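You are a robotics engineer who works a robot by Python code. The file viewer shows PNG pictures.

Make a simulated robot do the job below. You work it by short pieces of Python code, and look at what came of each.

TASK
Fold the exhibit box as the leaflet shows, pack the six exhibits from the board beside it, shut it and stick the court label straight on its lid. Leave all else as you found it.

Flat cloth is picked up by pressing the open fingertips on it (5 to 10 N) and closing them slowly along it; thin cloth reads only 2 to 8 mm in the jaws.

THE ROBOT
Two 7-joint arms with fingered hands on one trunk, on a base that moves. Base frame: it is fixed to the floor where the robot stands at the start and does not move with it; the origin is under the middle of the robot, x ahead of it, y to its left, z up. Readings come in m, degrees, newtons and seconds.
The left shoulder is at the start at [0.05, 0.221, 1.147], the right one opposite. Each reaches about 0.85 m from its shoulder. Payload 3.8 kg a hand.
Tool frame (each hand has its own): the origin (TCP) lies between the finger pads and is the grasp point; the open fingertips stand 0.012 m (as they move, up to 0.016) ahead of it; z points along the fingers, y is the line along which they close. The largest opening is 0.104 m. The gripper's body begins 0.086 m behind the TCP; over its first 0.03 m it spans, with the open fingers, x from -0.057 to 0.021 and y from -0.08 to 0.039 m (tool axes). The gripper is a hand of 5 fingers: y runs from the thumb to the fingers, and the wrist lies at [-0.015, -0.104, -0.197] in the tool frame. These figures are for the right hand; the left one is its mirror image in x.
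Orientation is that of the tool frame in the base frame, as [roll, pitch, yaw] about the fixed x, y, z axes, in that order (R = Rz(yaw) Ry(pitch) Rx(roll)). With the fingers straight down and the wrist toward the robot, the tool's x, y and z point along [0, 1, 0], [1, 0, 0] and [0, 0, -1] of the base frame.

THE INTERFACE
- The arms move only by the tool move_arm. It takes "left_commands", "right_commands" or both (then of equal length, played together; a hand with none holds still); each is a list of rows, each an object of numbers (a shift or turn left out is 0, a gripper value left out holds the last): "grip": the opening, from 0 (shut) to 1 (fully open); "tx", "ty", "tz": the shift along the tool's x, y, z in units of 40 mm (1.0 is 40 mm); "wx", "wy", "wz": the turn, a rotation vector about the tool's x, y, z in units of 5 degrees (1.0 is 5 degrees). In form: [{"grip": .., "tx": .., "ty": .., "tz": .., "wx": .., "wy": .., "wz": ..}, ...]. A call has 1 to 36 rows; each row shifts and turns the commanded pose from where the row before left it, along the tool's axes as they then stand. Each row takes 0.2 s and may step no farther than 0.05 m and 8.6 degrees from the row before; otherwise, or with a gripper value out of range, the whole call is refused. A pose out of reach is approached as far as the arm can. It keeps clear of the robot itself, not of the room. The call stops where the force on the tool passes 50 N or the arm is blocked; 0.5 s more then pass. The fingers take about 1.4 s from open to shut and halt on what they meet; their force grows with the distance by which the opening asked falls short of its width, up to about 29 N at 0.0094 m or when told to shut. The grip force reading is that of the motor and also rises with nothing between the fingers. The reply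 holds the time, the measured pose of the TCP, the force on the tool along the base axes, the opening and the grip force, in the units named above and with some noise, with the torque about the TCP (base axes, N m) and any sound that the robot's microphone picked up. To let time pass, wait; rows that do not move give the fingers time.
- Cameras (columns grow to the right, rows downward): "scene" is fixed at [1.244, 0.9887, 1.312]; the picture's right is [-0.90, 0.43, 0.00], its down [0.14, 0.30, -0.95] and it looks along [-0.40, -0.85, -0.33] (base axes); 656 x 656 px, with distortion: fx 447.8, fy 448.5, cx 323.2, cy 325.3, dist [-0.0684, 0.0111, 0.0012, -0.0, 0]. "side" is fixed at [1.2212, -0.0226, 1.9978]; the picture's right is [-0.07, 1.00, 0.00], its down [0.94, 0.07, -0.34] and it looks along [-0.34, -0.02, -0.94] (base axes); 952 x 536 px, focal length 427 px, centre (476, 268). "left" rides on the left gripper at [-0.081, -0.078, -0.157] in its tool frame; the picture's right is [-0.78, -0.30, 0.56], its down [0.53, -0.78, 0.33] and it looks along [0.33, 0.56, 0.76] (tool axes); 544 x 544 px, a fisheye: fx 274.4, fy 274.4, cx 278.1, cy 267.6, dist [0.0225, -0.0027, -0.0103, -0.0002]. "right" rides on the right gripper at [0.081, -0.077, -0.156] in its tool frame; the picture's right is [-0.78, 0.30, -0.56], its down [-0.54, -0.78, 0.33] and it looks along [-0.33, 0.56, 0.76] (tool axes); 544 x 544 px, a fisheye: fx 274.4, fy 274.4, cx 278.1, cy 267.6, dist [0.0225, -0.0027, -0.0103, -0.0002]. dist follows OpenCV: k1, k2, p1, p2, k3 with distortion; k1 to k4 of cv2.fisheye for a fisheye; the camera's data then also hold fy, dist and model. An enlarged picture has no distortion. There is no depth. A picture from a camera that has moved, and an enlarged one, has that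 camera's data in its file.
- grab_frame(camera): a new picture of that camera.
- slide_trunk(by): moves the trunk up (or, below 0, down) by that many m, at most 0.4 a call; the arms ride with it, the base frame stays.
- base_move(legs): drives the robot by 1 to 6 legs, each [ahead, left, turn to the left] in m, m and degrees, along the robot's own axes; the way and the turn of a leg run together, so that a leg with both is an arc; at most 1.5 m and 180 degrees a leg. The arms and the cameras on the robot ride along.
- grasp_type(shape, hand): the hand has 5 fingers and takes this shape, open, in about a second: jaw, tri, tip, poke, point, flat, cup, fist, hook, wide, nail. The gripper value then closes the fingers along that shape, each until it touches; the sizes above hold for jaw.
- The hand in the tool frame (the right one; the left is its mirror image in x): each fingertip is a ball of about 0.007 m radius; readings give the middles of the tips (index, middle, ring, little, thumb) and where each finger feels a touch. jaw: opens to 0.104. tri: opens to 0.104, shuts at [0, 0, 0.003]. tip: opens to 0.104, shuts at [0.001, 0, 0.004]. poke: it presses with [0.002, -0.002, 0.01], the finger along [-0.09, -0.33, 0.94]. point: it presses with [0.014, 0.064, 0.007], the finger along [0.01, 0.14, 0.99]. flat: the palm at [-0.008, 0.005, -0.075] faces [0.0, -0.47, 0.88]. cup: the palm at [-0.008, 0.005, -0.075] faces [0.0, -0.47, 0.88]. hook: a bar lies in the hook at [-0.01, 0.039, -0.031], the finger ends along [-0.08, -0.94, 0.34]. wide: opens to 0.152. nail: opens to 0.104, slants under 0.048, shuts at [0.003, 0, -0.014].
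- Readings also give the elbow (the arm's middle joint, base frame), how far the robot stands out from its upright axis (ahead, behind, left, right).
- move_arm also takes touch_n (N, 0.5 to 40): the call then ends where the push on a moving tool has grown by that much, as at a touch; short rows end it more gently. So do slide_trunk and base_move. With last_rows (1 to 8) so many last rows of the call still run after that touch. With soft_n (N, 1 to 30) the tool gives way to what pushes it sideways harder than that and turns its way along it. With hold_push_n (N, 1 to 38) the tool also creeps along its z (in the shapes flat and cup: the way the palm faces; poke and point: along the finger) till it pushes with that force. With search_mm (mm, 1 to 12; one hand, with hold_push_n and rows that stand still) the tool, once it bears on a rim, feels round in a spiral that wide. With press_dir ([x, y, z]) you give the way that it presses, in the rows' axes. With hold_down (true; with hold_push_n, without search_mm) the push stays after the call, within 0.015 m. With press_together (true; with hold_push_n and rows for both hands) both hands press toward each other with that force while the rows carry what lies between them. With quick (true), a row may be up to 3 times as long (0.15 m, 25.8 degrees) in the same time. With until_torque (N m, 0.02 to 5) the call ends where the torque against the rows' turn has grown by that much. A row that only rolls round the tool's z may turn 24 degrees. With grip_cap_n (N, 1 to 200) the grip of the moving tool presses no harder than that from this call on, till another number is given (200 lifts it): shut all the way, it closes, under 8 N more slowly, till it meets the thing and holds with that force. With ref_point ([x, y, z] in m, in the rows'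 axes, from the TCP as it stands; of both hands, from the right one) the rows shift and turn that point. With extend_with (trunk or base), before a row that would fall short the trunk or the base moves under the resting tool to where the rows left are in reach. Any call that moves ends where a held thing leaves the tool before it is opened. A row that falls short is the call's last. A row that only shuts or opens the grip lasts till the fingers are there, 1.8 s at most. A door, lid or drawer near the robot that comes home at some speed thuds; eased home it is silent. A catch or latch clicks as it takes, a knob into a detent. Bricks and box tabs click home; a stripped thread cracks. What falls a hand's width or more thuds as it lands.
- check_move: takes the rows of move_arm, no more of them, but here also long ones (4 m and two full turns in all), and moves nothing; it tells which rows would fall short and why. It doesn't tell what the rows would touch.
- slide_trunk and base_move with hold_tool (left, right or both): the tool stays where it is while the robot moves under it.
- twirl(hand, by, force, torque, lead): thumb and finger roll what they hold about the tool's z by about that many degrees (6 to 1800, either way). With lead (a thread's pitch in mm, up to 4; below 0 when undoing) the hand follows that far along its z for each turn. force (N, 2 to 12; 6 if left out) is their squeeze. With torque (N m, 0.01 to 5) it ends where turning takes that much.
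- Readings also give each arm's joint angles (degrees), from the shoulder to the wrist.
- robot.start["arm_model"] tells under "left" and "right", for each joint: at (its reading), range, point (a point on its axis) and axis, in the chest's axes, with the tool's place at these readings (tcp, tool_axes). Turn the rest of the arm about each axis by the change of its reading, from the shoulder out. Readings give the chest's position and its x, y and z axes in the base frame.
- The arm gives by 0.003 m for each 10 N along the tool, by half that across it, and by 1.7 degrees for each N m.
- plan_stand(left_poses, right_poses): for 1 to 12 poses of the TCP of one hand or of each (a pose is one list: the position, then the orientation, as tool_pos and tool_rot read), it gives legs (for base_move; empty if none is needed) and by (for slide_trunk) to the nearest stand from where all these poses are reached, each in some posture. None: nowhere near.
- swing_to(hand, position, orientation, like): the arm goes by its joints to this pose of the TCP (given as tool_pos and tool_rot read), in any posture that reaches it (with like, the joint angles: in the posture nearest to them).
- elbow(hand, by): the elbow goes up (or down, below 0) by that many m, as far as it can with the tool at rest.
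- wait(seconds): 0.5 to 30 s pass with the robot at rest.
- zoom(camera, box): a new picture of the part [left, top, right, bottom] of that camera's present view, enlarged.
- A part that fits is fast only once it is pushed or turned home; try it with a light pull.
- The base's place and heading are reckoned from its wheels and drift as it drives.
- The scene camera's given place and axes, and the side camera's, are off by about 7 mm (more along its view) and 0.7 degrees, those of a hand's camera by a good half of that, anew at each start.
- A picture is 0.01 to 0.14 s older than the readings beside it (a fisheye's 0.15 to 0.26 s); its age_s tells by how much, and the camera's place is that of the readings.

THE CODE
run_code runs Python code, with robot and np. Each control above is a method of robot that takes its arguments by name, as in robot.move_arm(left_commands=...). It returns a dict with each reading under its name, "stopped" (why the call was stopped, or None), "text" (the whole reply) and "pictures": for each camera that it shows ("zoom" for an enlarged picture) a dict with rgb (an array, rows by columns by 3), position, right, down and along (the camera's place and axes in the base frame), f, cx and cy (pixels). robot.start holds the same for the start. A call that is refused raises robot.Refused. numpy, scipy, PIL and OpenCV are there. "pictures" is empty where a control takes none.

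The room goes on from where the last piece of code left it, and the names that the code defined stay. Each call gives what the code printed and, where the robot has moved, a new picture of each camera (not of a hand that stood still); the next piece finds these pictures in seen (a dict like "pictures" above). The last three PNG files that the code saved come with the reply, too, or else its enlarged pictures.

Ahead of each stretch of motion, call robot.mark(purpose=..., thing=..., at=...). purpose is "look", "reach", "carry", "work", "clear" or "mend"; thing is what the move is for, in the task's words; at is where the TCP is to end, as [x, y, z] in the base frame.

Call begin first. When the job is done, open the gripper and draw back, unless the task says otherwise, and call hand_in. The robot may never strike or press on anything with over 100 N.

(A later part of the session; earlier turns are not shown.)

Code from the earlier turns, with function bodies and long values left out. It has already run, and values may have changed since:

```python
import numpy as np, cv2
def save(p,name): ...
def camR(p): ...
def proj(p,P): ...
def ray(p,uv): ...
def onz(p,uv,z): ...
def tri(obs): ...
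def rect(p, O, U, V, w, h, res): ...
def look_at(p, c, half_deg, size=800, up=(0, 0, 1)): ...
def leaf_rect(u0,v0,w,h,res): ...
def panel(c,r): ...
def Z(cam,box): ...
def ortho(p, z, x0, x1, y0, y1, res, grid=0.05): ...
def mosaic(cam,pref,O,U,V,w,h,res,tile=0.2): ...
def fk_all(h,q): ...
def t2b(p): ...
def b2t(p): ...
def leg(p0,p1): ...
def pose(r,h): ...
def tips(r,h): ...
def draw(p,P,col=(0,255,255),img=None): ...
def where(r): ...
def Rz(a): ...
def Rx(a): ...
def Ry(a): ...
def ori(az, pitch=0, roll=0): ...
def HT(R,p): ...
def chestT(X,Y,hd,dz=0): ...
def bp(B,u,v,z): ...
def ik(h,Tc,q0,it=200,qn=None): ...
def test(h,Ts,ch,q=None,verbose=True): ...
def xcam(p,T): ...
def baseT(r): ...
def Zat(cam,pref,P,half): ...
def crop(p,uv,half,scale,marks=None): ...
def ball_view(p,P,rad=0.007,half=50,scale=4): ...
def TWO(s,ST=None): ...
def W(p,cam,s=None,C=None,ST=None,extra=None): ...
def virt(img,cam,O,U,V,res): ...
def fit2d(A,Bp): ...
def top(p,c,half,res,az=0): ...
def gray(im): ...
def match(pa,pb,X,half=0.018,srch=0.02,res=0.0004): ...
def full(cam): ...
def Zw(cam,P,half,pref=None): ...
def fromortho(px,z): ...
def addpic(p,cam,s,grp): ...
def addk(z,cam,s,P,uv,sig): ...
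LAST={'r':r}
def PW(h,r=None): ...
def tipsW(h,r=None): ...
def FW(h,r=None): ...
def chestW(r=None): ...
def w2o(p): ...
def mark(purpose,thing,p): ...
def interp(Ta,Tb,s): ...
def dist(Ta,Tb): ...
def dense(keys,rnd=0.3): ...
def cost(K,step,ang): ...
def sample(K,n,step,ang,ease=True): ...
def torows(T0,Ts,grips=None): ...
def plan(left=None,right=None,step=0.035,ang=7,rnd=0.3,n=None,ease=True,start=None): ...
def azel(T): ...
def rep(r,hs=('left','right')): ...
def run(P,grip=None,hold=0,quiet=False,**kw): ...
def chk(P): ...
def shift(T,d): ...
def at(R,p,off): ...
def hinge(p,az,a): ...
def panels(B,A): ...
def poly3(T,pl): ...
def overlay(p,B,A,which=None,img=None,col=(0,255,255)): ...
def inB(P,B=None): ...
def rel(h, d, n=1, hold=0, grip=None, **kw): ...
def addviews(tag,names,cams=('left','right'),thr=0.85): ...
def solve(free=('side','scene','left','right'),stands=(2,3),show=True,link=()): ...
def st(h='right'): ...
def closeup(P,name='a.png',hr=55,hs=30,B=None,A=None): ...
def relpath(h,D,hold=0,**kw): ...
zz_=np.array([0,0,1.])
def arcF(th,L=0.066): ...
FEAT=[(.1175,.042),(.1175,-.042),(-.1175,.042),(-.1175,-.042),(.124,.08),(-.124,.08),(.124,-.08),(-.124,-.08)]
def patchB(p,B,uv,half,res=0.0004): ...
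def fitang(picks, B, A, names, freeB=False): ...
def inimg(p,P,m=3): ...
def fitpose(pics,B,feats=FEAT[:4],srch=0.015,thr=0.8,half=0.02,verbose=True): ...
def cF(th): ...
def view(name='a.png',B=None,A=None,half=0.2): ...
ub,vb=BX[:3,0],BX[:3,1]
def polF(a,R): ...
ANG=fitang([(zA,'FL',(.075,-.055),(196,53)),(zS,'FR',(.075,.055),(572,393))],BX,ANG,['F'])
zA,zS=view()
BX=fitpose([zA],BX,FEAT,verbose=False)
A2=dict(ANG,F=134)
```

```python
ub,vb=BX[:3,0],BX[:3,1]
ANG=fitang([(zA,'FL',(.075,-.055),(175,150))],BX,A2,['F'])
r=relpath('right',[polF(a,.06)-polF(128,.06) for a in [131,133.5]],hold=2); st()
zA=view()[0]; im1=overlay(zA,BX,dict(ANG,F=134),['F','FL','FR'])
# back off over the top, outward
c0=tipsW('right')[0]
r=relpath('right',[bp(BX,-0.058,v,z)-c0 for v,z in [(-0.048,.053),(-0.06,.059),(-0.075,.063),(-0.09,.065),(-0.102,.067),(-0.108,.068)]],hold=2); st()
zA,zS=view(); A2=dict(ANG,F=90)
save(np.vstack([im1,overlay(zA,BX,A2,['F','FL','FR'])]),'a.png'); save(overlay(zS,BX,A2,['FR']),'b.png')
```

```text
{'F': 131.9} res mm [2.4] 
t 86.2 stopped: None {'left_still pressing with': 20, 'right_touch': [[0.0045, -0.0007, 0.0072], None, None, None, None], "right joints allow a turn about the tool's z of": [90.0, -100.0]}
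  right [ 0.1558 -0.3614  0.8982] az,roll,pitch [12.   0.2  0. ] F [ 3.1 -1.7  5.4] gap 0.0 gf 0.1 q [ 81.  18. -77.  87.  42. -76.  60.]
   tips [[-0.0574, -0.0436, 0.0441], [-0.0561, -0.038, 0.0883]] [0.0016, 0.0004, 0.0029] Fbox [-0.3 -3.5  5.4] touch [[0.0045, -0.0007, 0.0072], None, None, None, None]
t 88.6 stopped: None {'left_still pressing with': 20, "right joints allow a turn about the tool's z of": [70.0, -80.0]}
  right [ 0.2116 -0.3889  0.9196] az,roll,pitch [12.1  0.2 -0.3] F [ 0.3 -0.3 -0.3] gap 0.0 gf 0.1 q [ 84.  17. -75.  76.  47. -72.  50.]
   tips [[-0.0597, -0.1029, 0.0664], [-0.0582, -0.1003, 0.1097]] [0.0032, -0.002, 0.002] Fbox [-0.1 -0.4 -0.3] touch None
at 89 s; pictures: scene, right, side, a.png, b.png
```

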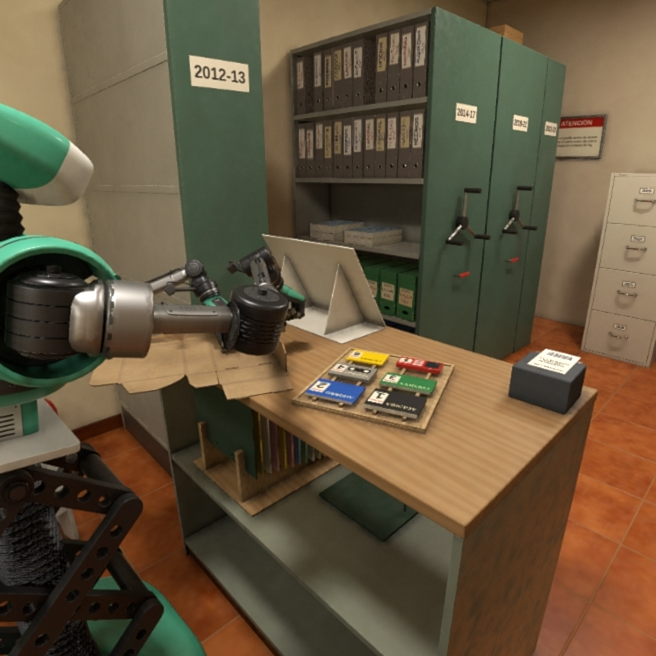

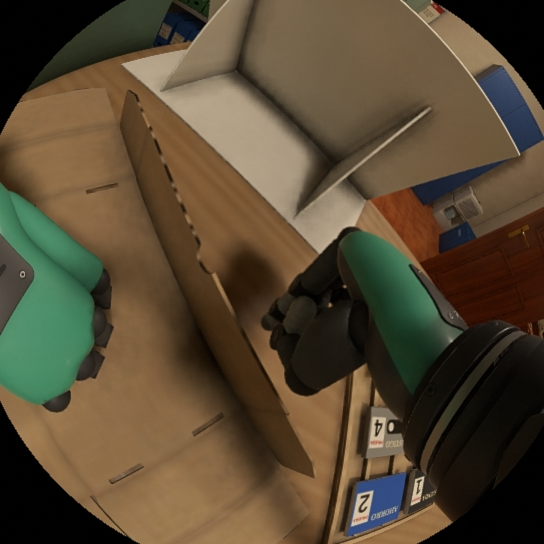

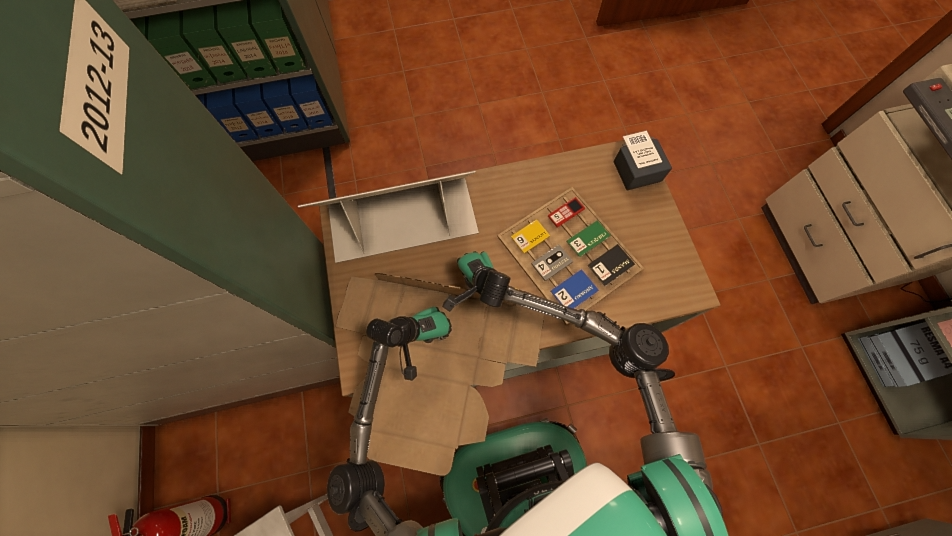

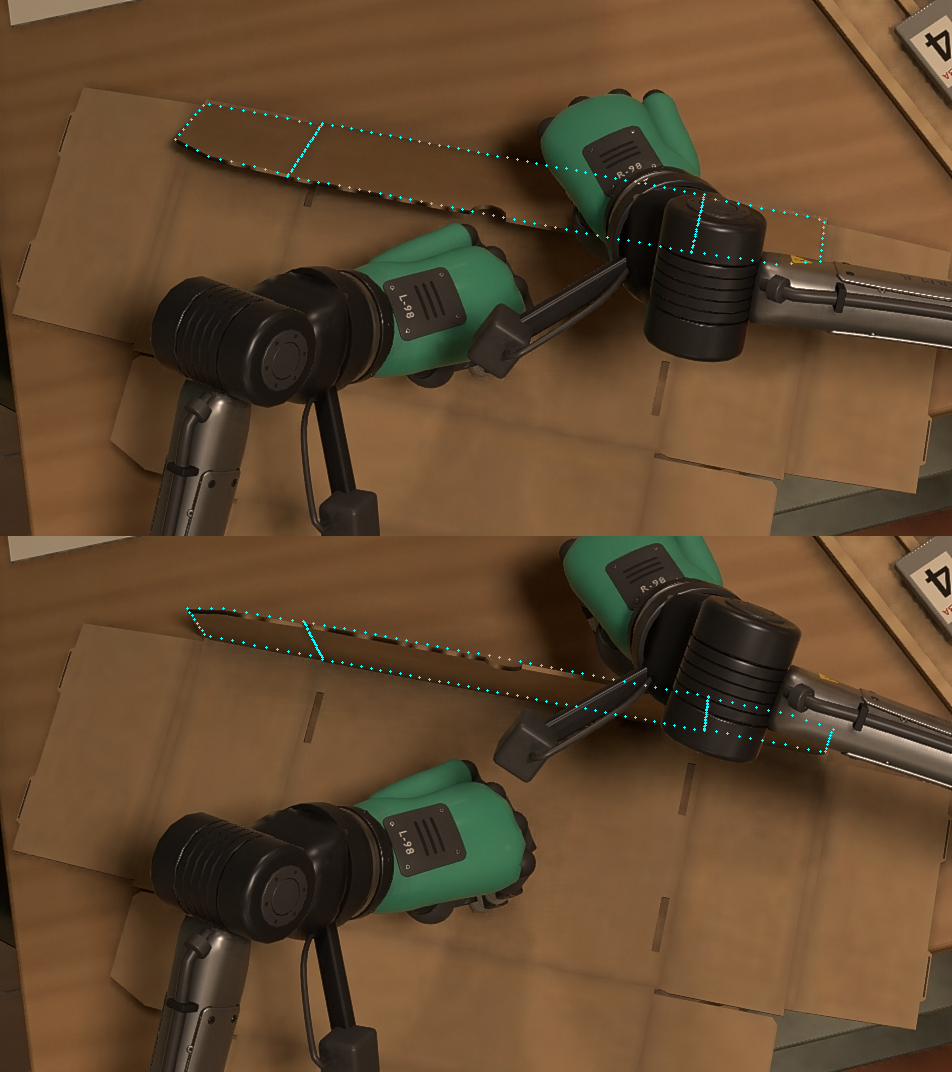

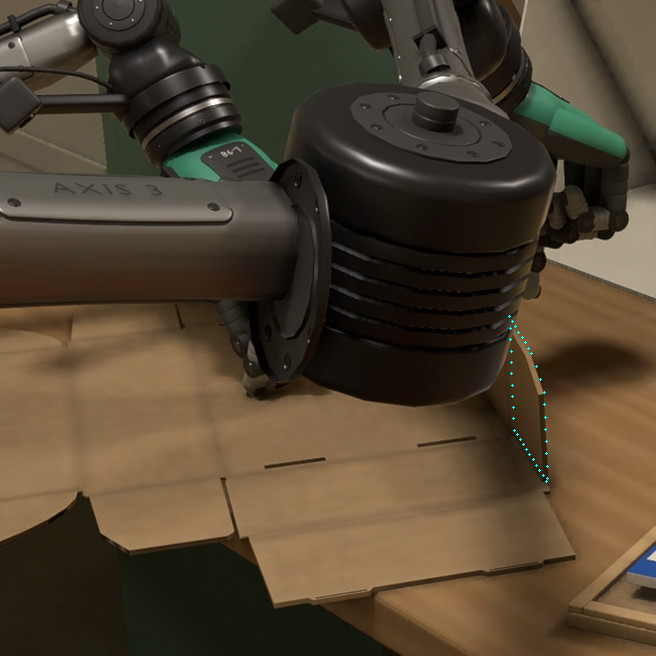

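```python
BX=fitpose([zA],BX,FEAT,verbose=False); ub,vb=BX[:3,0],BX[:3,1]; AZ=np.degrees(np.arctan2(ub[1],ub[0]))
ANG=fitang([(zA,'FL',(.075,-.055),(187,612-536)),(zS,'FR',(.075,.055),(539,395))],BX,A2,['F'])
POKE=np.array([0.0015,0.0011,0.0031]); POINTL=np.array([-0.014,0.063,0.0])
def polK(a,R,u=-0.085): t=np.radians(a); return bp(BX,u,0.08+R*np.cos(t),R*np.sin(t))
Rh=ori(AZ,24)
Thold=at(Rh,bp(BX,-0.183,-0.003,0.014),POKE)
TL1=HT(ori(-75,15),bp(BX,-0.02,0.13,0.07))
KR=[at(ori(25,5),bp(BX,-0.08,-0.10,0.115),POKE),at(ori(55,20),bp(BX,-0.17,-0.02,0.11),POKE),Thold]
P1=plan(left=[shift(PW('left'),[0,0,0.045]),TL1],right=KR); chk(P1)
KL=[at(ori(-65,40),bp(BX,-0.07,0.30,0.11),POINTL),at(ori(-62,62),bp(BX,-0.08,0.41,0.06),POINTL),at(ori(-60,78),bp(BX,-0.085,0.405,-0.02),POINTL)]
sched=[(-4,.30,78,-60),(-4,.25,78,-60),(10,.24,78,-58),(25,.23,75,-55),(45,.20,68,-50),(65,.16,58,-45),(85,.11,47,-40),(100,.075,37,-37),(112,.06,30,-35),(124,.058,25,-35)]
KK=[at(ori(az,p),polK(a,R),POINTL) for a,R,p,az in sched]
P2=plan(left=KL+KK,start={'left':TL1}); chk(P2)
o=test('left',[TL1]+KL+KK,chestW(),q=LAST['r']['left_joint angles'])
```

```text
pose [ 0.1401 -0.2896  0.8512] az 65.66 res 0.0002 4
{'F': 93.2} res mm [0.8 1.1] 
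left: every row is in reach
left fingertips at the last pose, as now bent (base frame): [[1.056, -0.149, 0.907], [1.04, -0.156, 0.907], [1.025, -0.162, 0.911], [1.011, -0.171, 0.923], [1.048, -0.152, 0.91]]
right: every row is in reach
right fingertips at the last pose, as now bent (base frame): [[0.95, 0.036, 0.865], [0.942, 0.06, 0.909], [0.927, 0.069, 0.915], [0.916, 0.075, 0.921], [0.956, 0.054, 0.904]]
left: every row is in reach
left fingertips at the last pose, as now bent (base frame): [[1.032, -0.101, 0.858], [1.024, -0.117, 0.859], [1.018, -0.131, 0.862], [1.015, -0.147, 0.874], [1.029, -0.109, 0.862]]
l err 0.0000 [ 32.  55. -21. 114.  99. -70. -46.] marg 30 el [-0.3   0.03  1.  ] wr [-0.01 -0.1   1.08]
l err 0.0000 [-29.  16.  44. 135. 114. -90. -69.] marg 9 el [-0.53 -0.11  0.91] wr [-0.24  0.01  1.  ]
l err 0.0000 [ -43.    6.   43.  115.  133. -102. -101.] marg 13 el [-0.6  -0.17  0.95] wr [-0.36  0.04  0.86]
l err 0.0000 [ -34.   12.   24.   87.  140. -107. -122.] marg 8 el [-0.56 -0.14  0.92] wr [-0.35  0.01  0.71]
l err 0.0000 [ -31.   12.   23.   88.  139. -104. -121.] marg 11 el [-0.55 -0.14  0.91] wr [-0.33  0.    0.71]
l err 0.0000 [ -26.   11.   20.   89.  137.  -98. -119.] marg 17 el [-0.52 -0.15  0.9 ] wr [-0.28 -0.02  0.71]
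l err 0.0000 [ -31.    6.   24.  104.  136.  -93. -110.] marg 22 el [-0.55 -0.17  0.9 ] wr [-0.28 -0.03  0.77]
l err 0.0000 [ -33.    3.   27.  119.  133.  -84. -101.] marg 25 el [-0.56 -0.18  0.91] wr [-0.27 -0.04  0.84]
l err 0.0000 [-30.   5.  24. 131. 122. -67. -89.] marg 13 el [-0.54 -0.18  0.9 ] wr [-0.23 -0.07  0.91]
l err 0.0000 [-24.  17.  15. 136. 105. -46. -73.] marg 8 el [-0.51 -0.12  0.9 ] wr [-0.19 -0.1   0.96]
l err 0.0000 [-17.  40.   0. 135.  78. -23. -41.] marg 9 el [-0.46 -0.02  0.93] wr [-0.16 -0.14  0.97]
l err 0.0000 [ -8.  46.  -9. 134.  48. -28.  -7.] marg 10 el [-0.42 -0.    0.94] wr [-0.14 -0.16  0.98]
l err 0.0000 [  1.  52. -18. 134.  35. -33.  12.] marg 10 el [-0.39  0.02  0.96] wr [-0.13 -0.18  0.99]
l err 0.0000 [ 13.  57. -28. 133.  35. -38.  20.] marg 11 el [-0.35  0.04  0.98] wr [-0.11 -0.19  1.01]
at 89 s; pictures: scene, side
```

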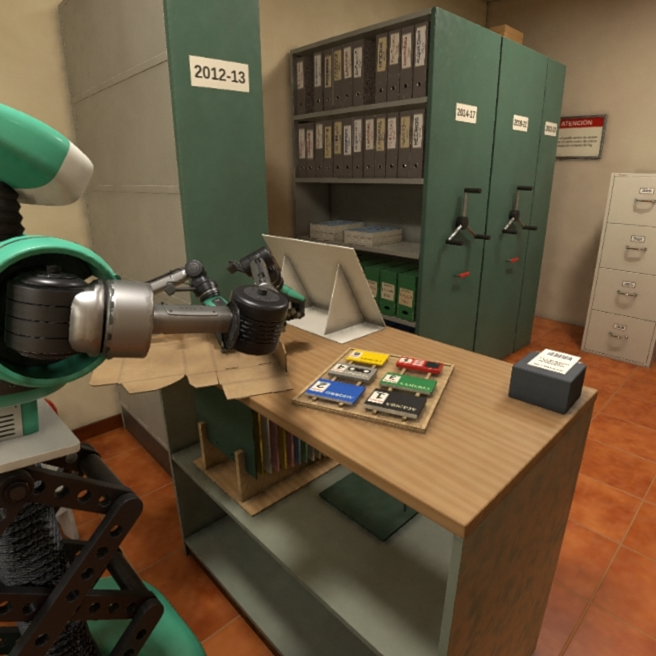

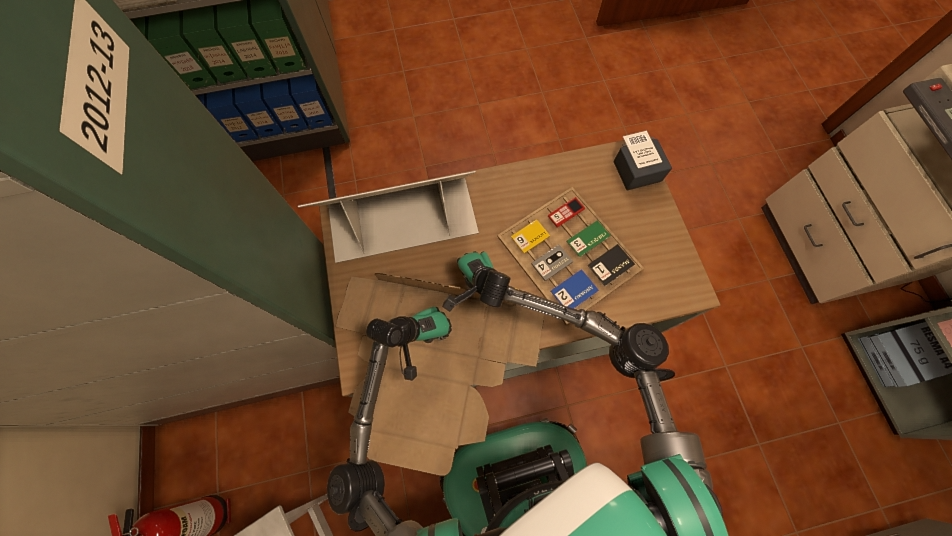

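```python
mark('reach','exhibit box back wall',KL[-1])
P1=plan(left=[shift(PW('left'),[0,0,0.05]),shift(TL1,[0,0,0.005])],right=KR)
r=run(P1); st()
r=robot.grasp_type(shape='point',hand='left'); LAST['r']=r; print(r['left_fingertips'])
r=rel('right',[0,0,-0.012],n=6,touch_n=3); st()
r=rel('right',[0,0,0],n=5,hold_push_n=20,hold_down=True,press_dir=[float(x) for x in PW('right')[:3,:3].T@[0,0,-1]]); st()
```

```text
t 92.2 stopped: None {"left joints allow a turn about the tool's z of": [150.0, -180.0], "right joints allow a turn about the tool's z of": [0.0, -170.0]}
  left [ 0.0125 -0.2541  0.9147] az,roll,pitch [-75.4  -0.5  14.3] F [0.3 0.7 0.3] gap 0.0 gf 29.0 q [ 29.  48. -15. 113.  94. -77. -45.]
  right [ 0.0677 -0.4602  0.867 ] az,roll,pitch [65.6 -0.1 24.1] F [ 0.8 -0.8  0.2] gap 0.0 gf 0.1 q [ 62.  59. -72. 112.  92. -26. -27.]
   tips [[-0.1863, -0.0012, 0.0131], [-0.2053, 0.0018, 0.0521]] [0.0032, -0.002, 0.002] Fbox [-0.4 -1.1  0.2] touch None
[[-0.0151, 0.0671, -0.0015], [0.0098, -0.0087, -0.0516], [0.0254, -0.0108, -0.0574], [0.0374, -0.0102, -0.0623], [-0.0187, 0.0328, -0.0273]]
t 95.5 stopped: stopped in row 6 (right hand): the force on the tool changed by as much as was asked; the commanded pose now lies on the row's line, as far along as the tool got {'right_touch': [[0.0031, -0.0031, 0.0078], None, None, None, None], "right joints allow a turn about the tool's z of": [0.0, -170.0], 'stopped in row 6 (right hand)': "the force on the tool changed by as much as was asked; the commanded pose now lies on the row's line, as far along as the tool got"}
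  right [ 0.0676 -0.4596  0.8625] az,roll,pitch [65.7  0.  24.1] F [ 0.7 -0.7  1.5] gap 0.0 gf 0.0 q [ 61.  59. -72. 112.  92. -25. -28.]
   tips [[-0.1852, -0.0016, 0.0083], [-0.2048, 0.002, 0.0476]] [0.0025, -0.0016, 0.0026] Fbox [-0.3 -0.9  1.5] touch [[0.0031, -0.0031, 0.0078], None, None, None, None]
t 97.0 stopped: None {'right_still pressing with': 20, 'right_touch': [[0.0048, 0.0027, 0.0099], None, None, None, None], "right joints allow a turn about the tool's z of": [0.0, -170.0]}
  right [ 0.0689 -0.462   0.8622] az,roll,pitch [65.7 -0.3 24.9] F [-3.4 -6.8 20.3] gap 0.0 gf 0.2 q [ 60.  59. -71. 111.  93. -24. -30.]
   tips [[-0.1849, -0.0045, 0.0082], [-0.2069, 0.0, 0.047]] [0.0018, 0.0002, 0.0032] Fbox [-7.6  0.3 20.3] touch [[0.0048, 0.0027, 0.0099], None, None, None, None]
at 97 s; pictures: scene, right, left, side
```

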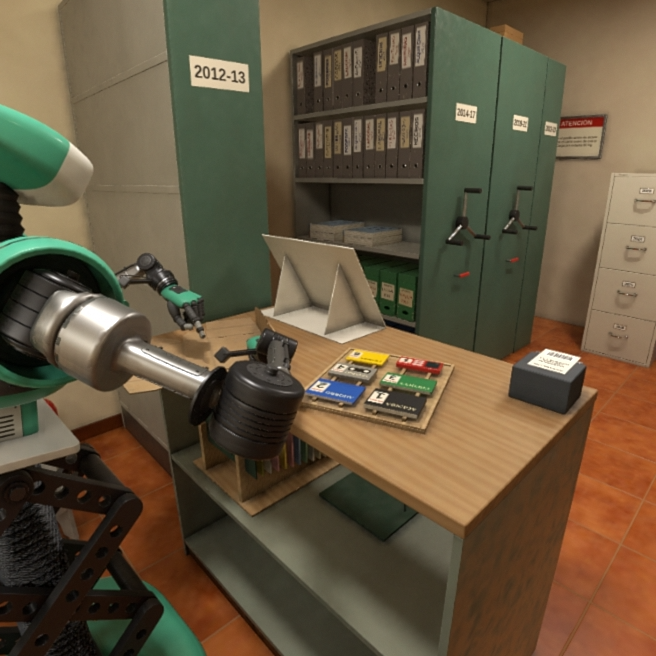

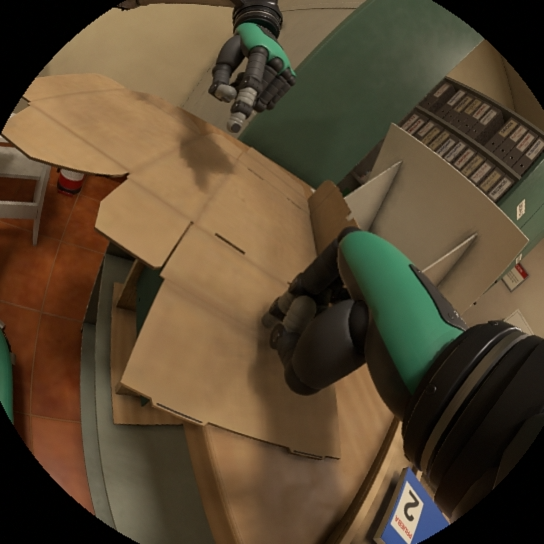

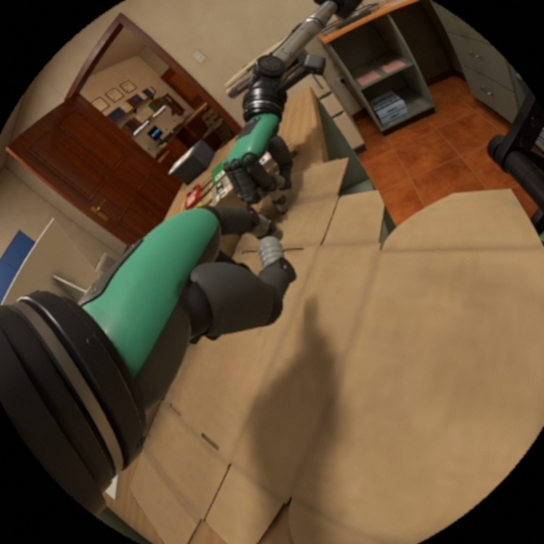

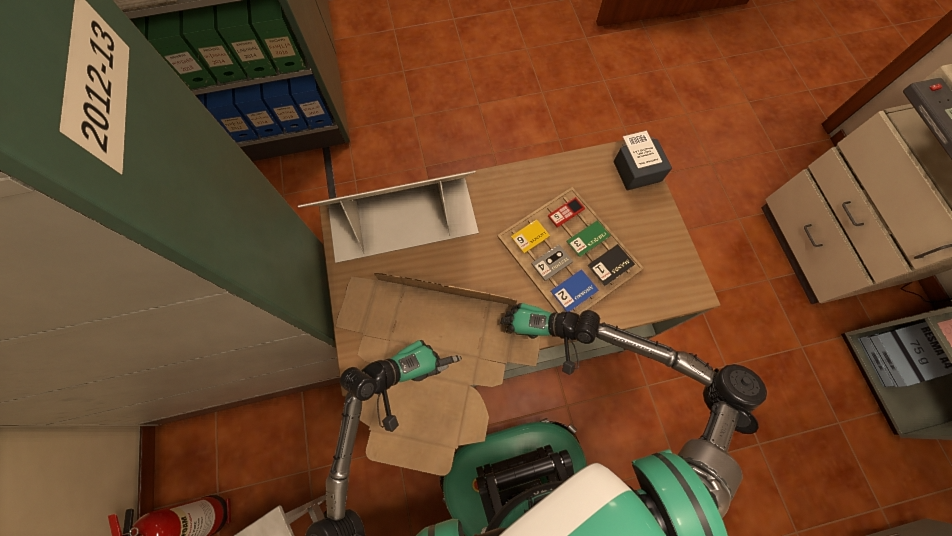

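```python
POINTL=np.array(r['left_fingertips'][0])
zA,zS=view(); BX=fitpose([zA],BX,FEAT,verbose=False); ub,vb=BX[:3,0],BX[:3,1]
KL=[at(ori(-65,40),bp(BX,-0.07,0.30,0.11),POINTL),at(ori(-62,62),bp(BX,-0.078,0.415,0.06),POINTL),at(ori(-60,78),bp(BX,-0.08,0.415,-0.026),POINTL),at(ori(-60,78),bp(BX,-0.082,0.345,-0.024),POINTL)]
P=plan(left=KL,rnd=0.22); r=run(P); st('left'); print(r['left_elbow'])
```

```text
pose [ 0.14   -0.2893  0.8512] az 65.68 res 0.0003 6
t 101.4 stopped: None {'right_still pressing with': 20, 'right_touch': [[0.0033, 0.0063, 0.0099], None, None, None, None], "left joints allow a turn about the tool's z of": [70.0, -110.0]}
  left [-0.2002 -0.2058  0.7672] az,roll,pitch [-60.   -0.2  78.3] F [ 0.6  0.7 -0.4] gap 0.096 gf 0.1 q [ -27.   13.   19.   88.  139.  -99. -120.]
   tips [[-0.0823, 0.3422, -0.0233], [-0.0668, 0.3707, -0.0475]] [-0.0138, 0.0619, -0.0001] Fbox [ 0.9 -0.2 -0.4] touch None
[1.6025, -0.1396, 0.8967]
at 101 s; pictures: scene, left, side, 251_zoom.png, 252_zoom.png
```

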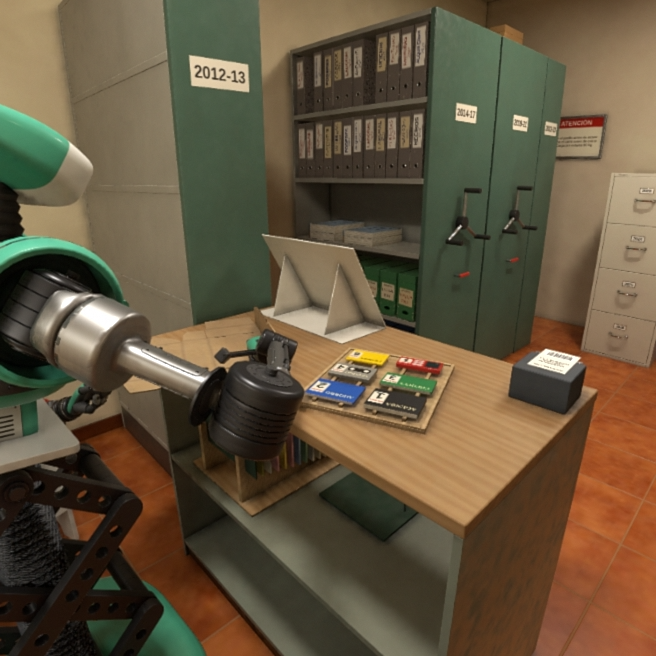

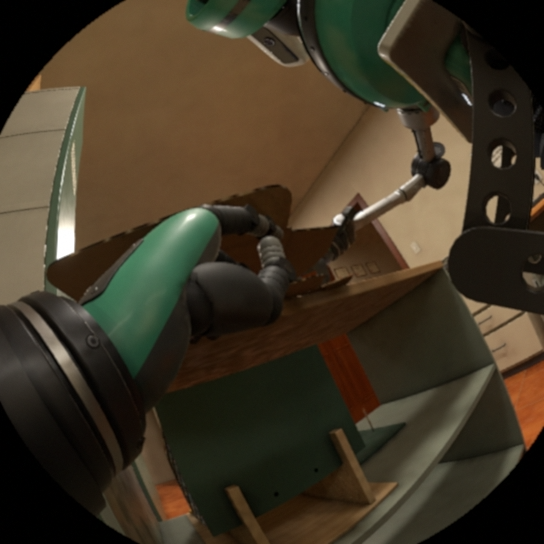

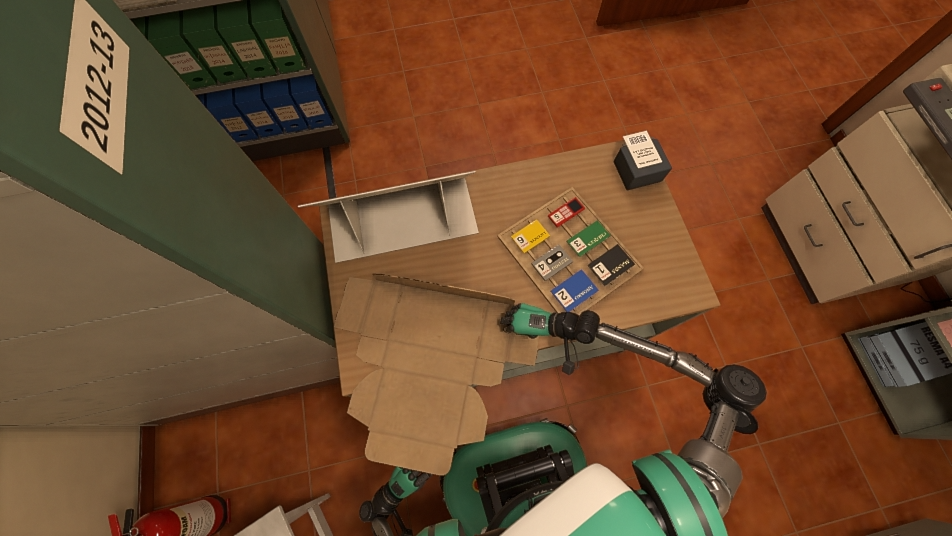

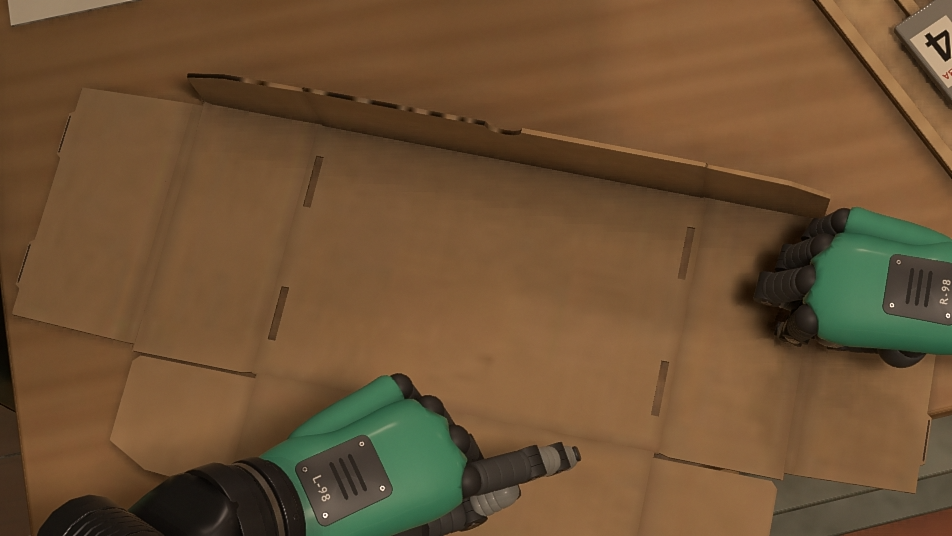

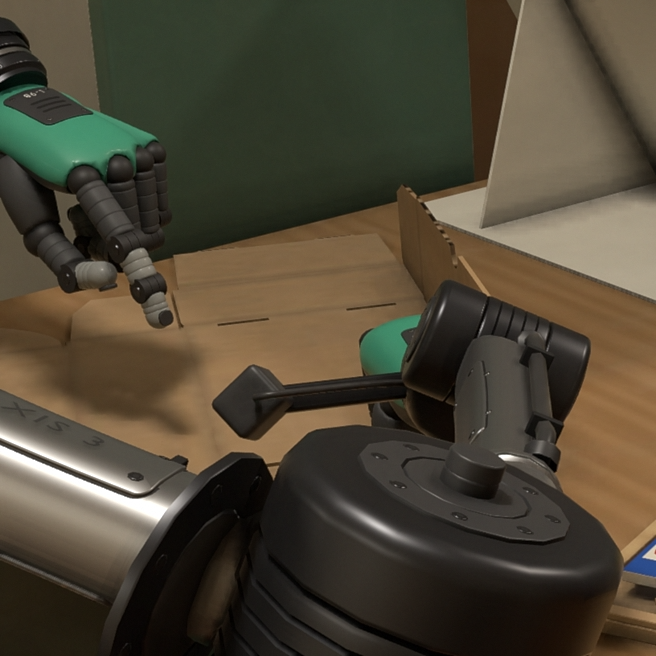

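```python
POINTL=np.array([-0.014,0.063,0.0])
sched=[(-3,.25,78,-60),(10,.24,78,-58),(25,.23,75,-55),(45,.20,68,-50),(65,.16,58,-45),(85,.11,47,-40),(98,.075,37,-37),(108,.061,30,-35),(119,.059,25,-35)]
KK=[at(ori(az,p),polK(a,R),POINTL) for a,R,p,az in sched]
mark('work','exhibit box back wall',KK[-1])
P=plan(left=KK[:6],step=0.022,ang=4); r=run(P); st('left')
zA,zS=view(); save(zA,'a.png')
```

```text
t 105.5 stopped: None {'left_touch': [[-0.0099, 0.0696, 0.0046], None, None, None, None], 'right_still pressing with': 20, 'right_touch': [[0.0032, 0.0053, 0.0094], None, None, None, None], "left joints allow a turn about the tool's z of": [0.0, -30.0]}
  left [-0.0029 -0.2924  0.9149] az,roll,pitch [-40.    0.3  47.1] F [-2.   0.2  2.1] gap 0.0 gf 0.0 q [-17.  51.  -3. 136.  77. -13. -34.]
   tips [[-0.0858, 0.0913, 0.1096], [-0.0795, 0.1319, 0.105]] [-0.0128, 0.0628, 0.0001] Fbox [-0.7  1.9  2.1] touch [[-0.0099, 0.0696, 0.0046], None, None, None, None]
at 105 s; pictures: scene, left, side, a.png
```

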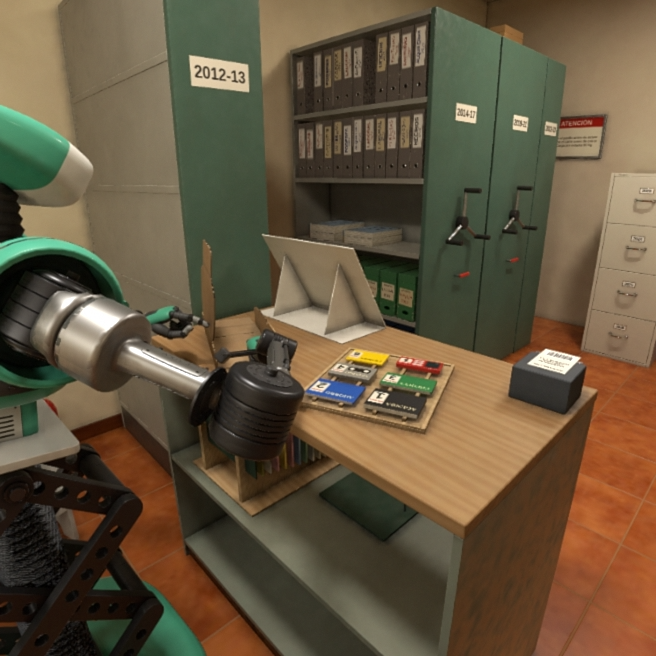

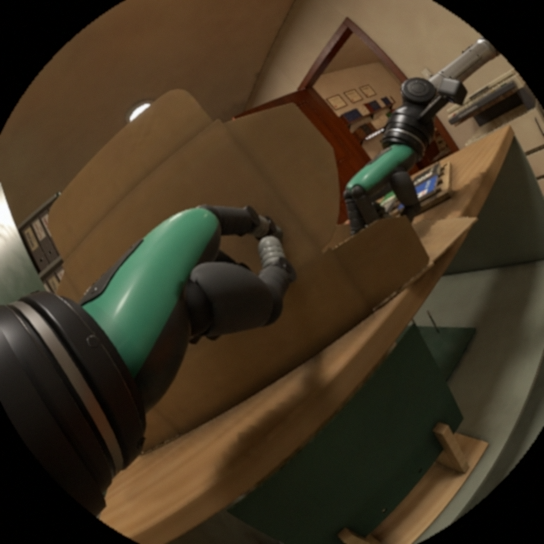

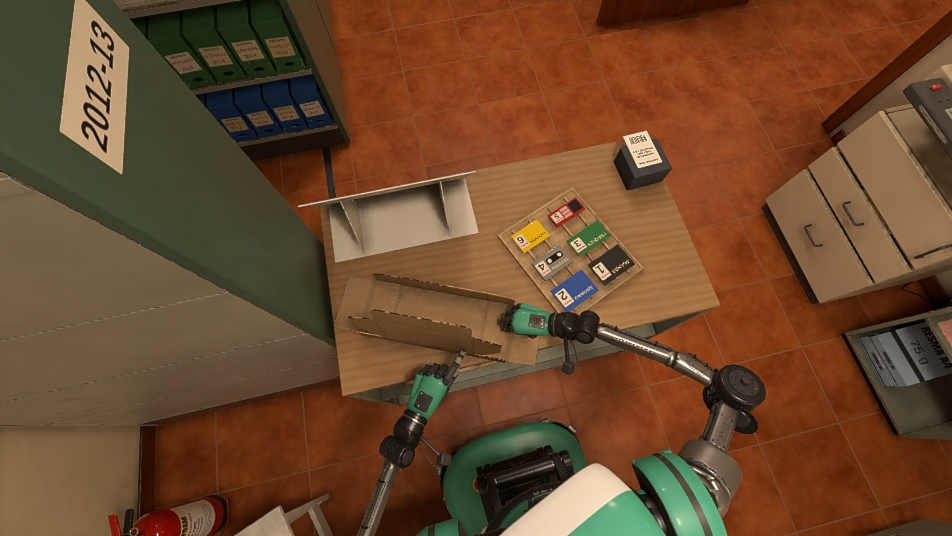

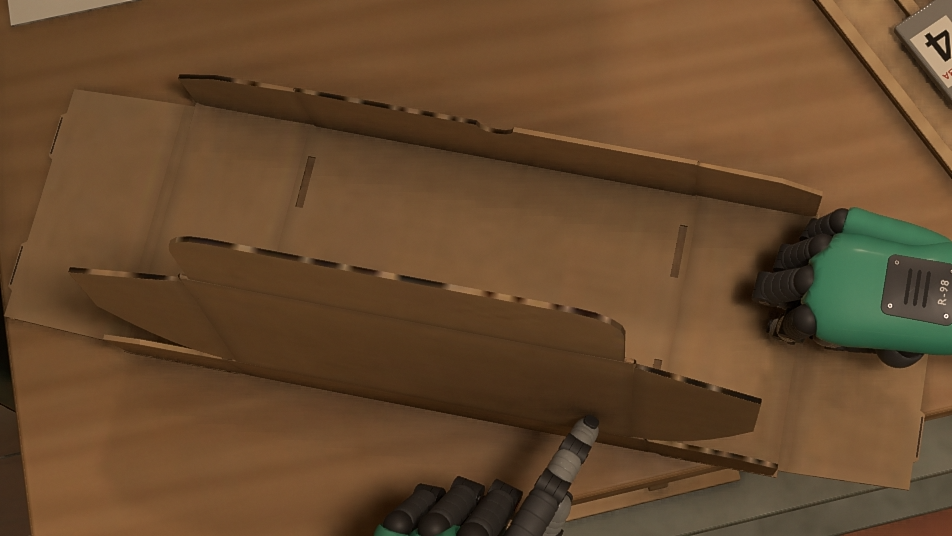

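```python
BX=fitpose([zA],BX,FEAT,verbose=False); ub,vb=BX[:3,0],BX[:3,1]
KK=[at(ori(az,p),polK(a,R),POINTL) for a,R,p,az in sched]
P=plan(left=KK[6:],step=0.012,ang=3); r=run(P,hold=1); st('left')
zA,zS=view(); pr=W(robot.grab_frame(camera='right')['pictures']['right'],'right')
zr=W(Zat('right',pr,[bp(BX,-0.16,0.05,0.04)],110),'right')
A2=dict(ANG,K=128); save(overlay(zA,BX,A2,['K','KL','KR','L','F']),'a.png'); save(overlay(zr,BX,A2,['KR','DR']),'b.png')
```

```text
pose [ 0.1415 -0.2852  0.8512] az 65.98 res 0.0 2
t 108.2 stopped: None {'left_touch': [[-0.0101, 0.0612, 0.008], None, None, None, None], 'right_still pressing with': 20, 'right_touch': [[0.0031, 0.0046, 0.0095], None, None, None, None], "left joints allow a turn about the tool's z of": [210.0, -60.0]}
  left [ 0.0231 -0.2962  0.875 ] az,roll,pitch [-34.9  -0.2  25.5] F [-2.4  1.2  3.1] gap 0.0962 gf 0.1 q [  1.  35. -10. 133.  42. -51.  -6.]
   tips [[-0.0819, 0.0565, 0.0465], [-0.0787, 0.0901, 0.0616]] [-0.0144, 0.0555, 0.0014] Fbox [0.1 2.7 3.1] touch [[-0.0101, 0.0612, 0.008], None, None, None, None]
at 108 s; pictures: scene, left, side, a.png, b.png
```

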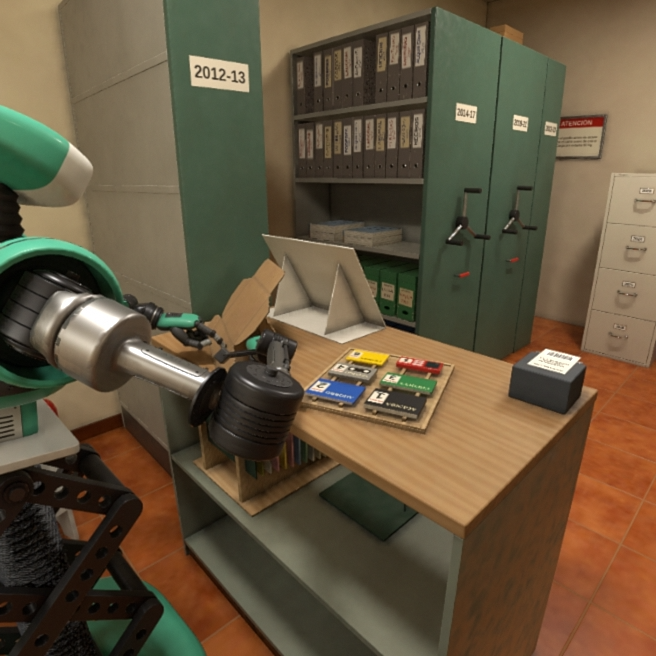

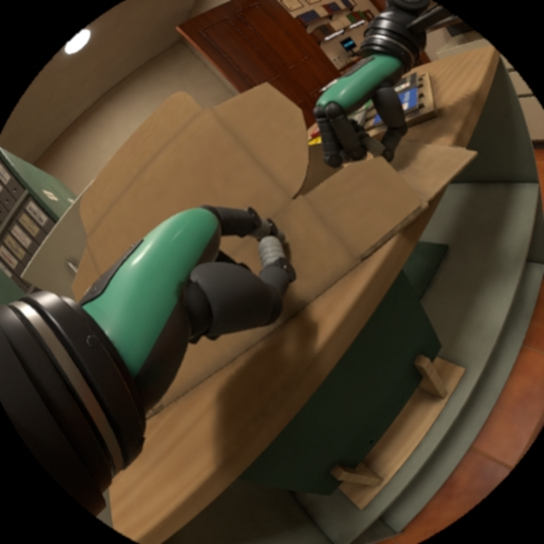

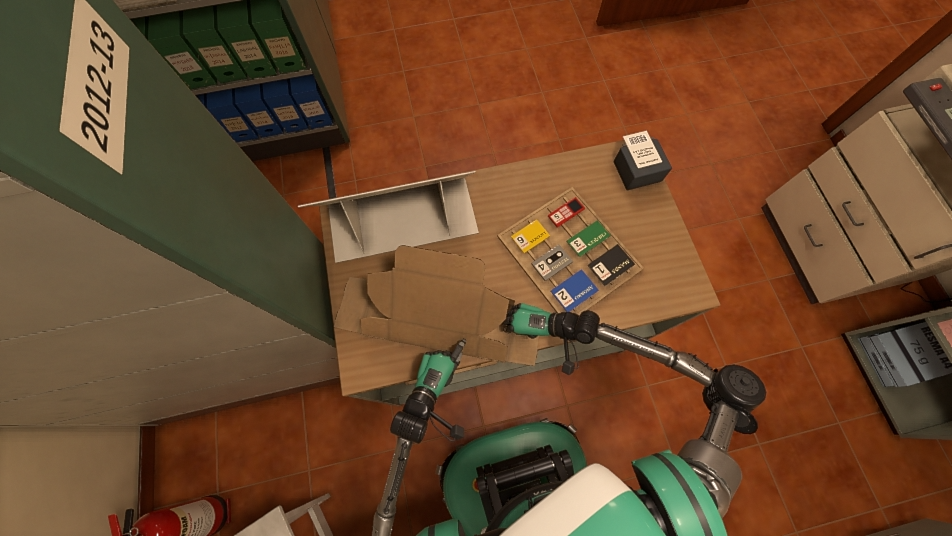

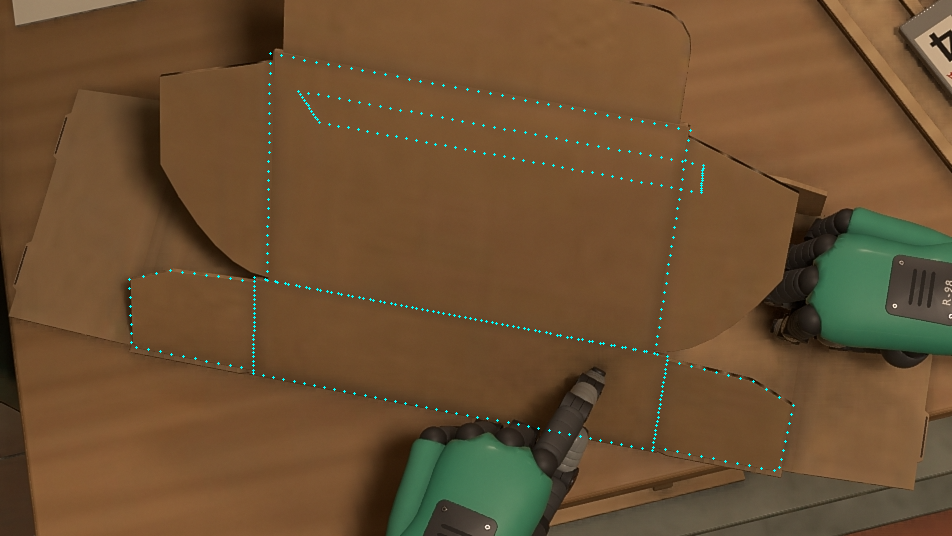

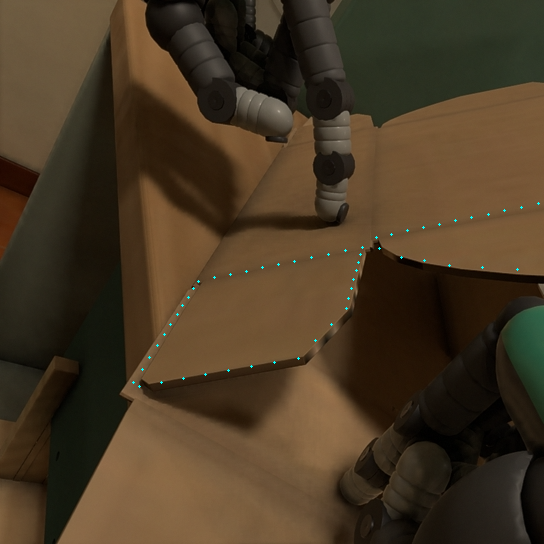

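```python
A2=fitang([(zA,'KL',(.075,.055),(130,279)),(zA,'KR',(.075,-.055),(793,406)),(zr,'KR',(.075,-.055),(306,364))],BX,A2,['K'])
need=131.8-A2['K']; print(need)
t=np.radians(A2['K']); d=(-vb*np.sin(t)+zz_*np.cos(t))*np.radians(need)*0.055
r=rel('left',d,n=2,hold=1); st('left')
zA=view()[0]; im1=overlay(zA,BX,dict(A2,K=131.8),['K','KL','KR','L'])
mark('clear','exhibit box back wall',polK(55,0.11))
KB=[at(ori(az,p),polK(a,R),POINTL) for a,R,p,az in [(110,.06,25,-35),(90,.062,26,-35),(72,.07,28,-35),(62,.085,28,-35)]]
P=plan(left=KB,step=0.014,ang=3); r=run(P,hold=2); st('left')
zA,zS=view(); A3=dict(ANG,K=90)
save(np.vstack([im1,overlay(zA,BX,A3,['K','KL','KR','L','T','F'])]),'a.png'); save(overlay(zS,BX,A3,['DR','T']),'b.png')
```

```text
{'K': 129.2} res mm [0.8 1.2 2.2] 
2.6148398736754643
t 109.2 stopped: None {'left_touch': [[-0.0094, 0.0635, 0.0081], None, None, None, None], 'right_still pressing with': 20, 'right_touch': [[0.0033, 0.0059, 0.01], None, None, None, None], "left joints allow a turn about the tool's z of": [210.0, -60.0]}
  left [ 0.0233 -0.2958  0.874 ] az,roll,pitch [-35.1  -0.1  25.1] F [-3.8  2.3  1.8] gap 0.0962 gf 0.2 q [  1.  35. -10. 133.  42. -51.  -6.]
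   tips [[-0.0798, 0.055, 0.046], [-0.0785, 0.0899, 0.0604]] [-0.0123, 0.0568, 0.001] Fbox [0.6 4.4 1.8] touch [[-0.0094, 0.0635, 0.0081], None, None, None, None]
t 111.0 stopped: None {'left hand out of reach, approached as far as the arm can': 'row 7 (row 7: joint 4 at its end (1 is at the shoulder); short by 0.006 m and 0.0 degrees)', 'right_still pressing with': 20, 'right_touch': [[0.0035, 0.0068, 0.0105], None, None, None, None], "left joints allow a turn about the tool's z of": [220.0, 0.0]}
  left [-0.0305 -0.2754  0.891 ] az,roll,pitch [-35.3  -0.1  27.8] F [ 0.1  0.1 -0.7] gap 0.0962 gf 0.0 q [-16.  40.   3. 144.  48. -45.  -8.]
   tips [[-0.0857, 0.1097, 0.0694], [-0.0814, 0.1492, 0.0782]] [-0.0142, 0.0626, -0.0004] Fbox [ 0.1 -0.1 -0.7] touch None
at 111 s; pictures: scene, left, side, a.png, b.png
```

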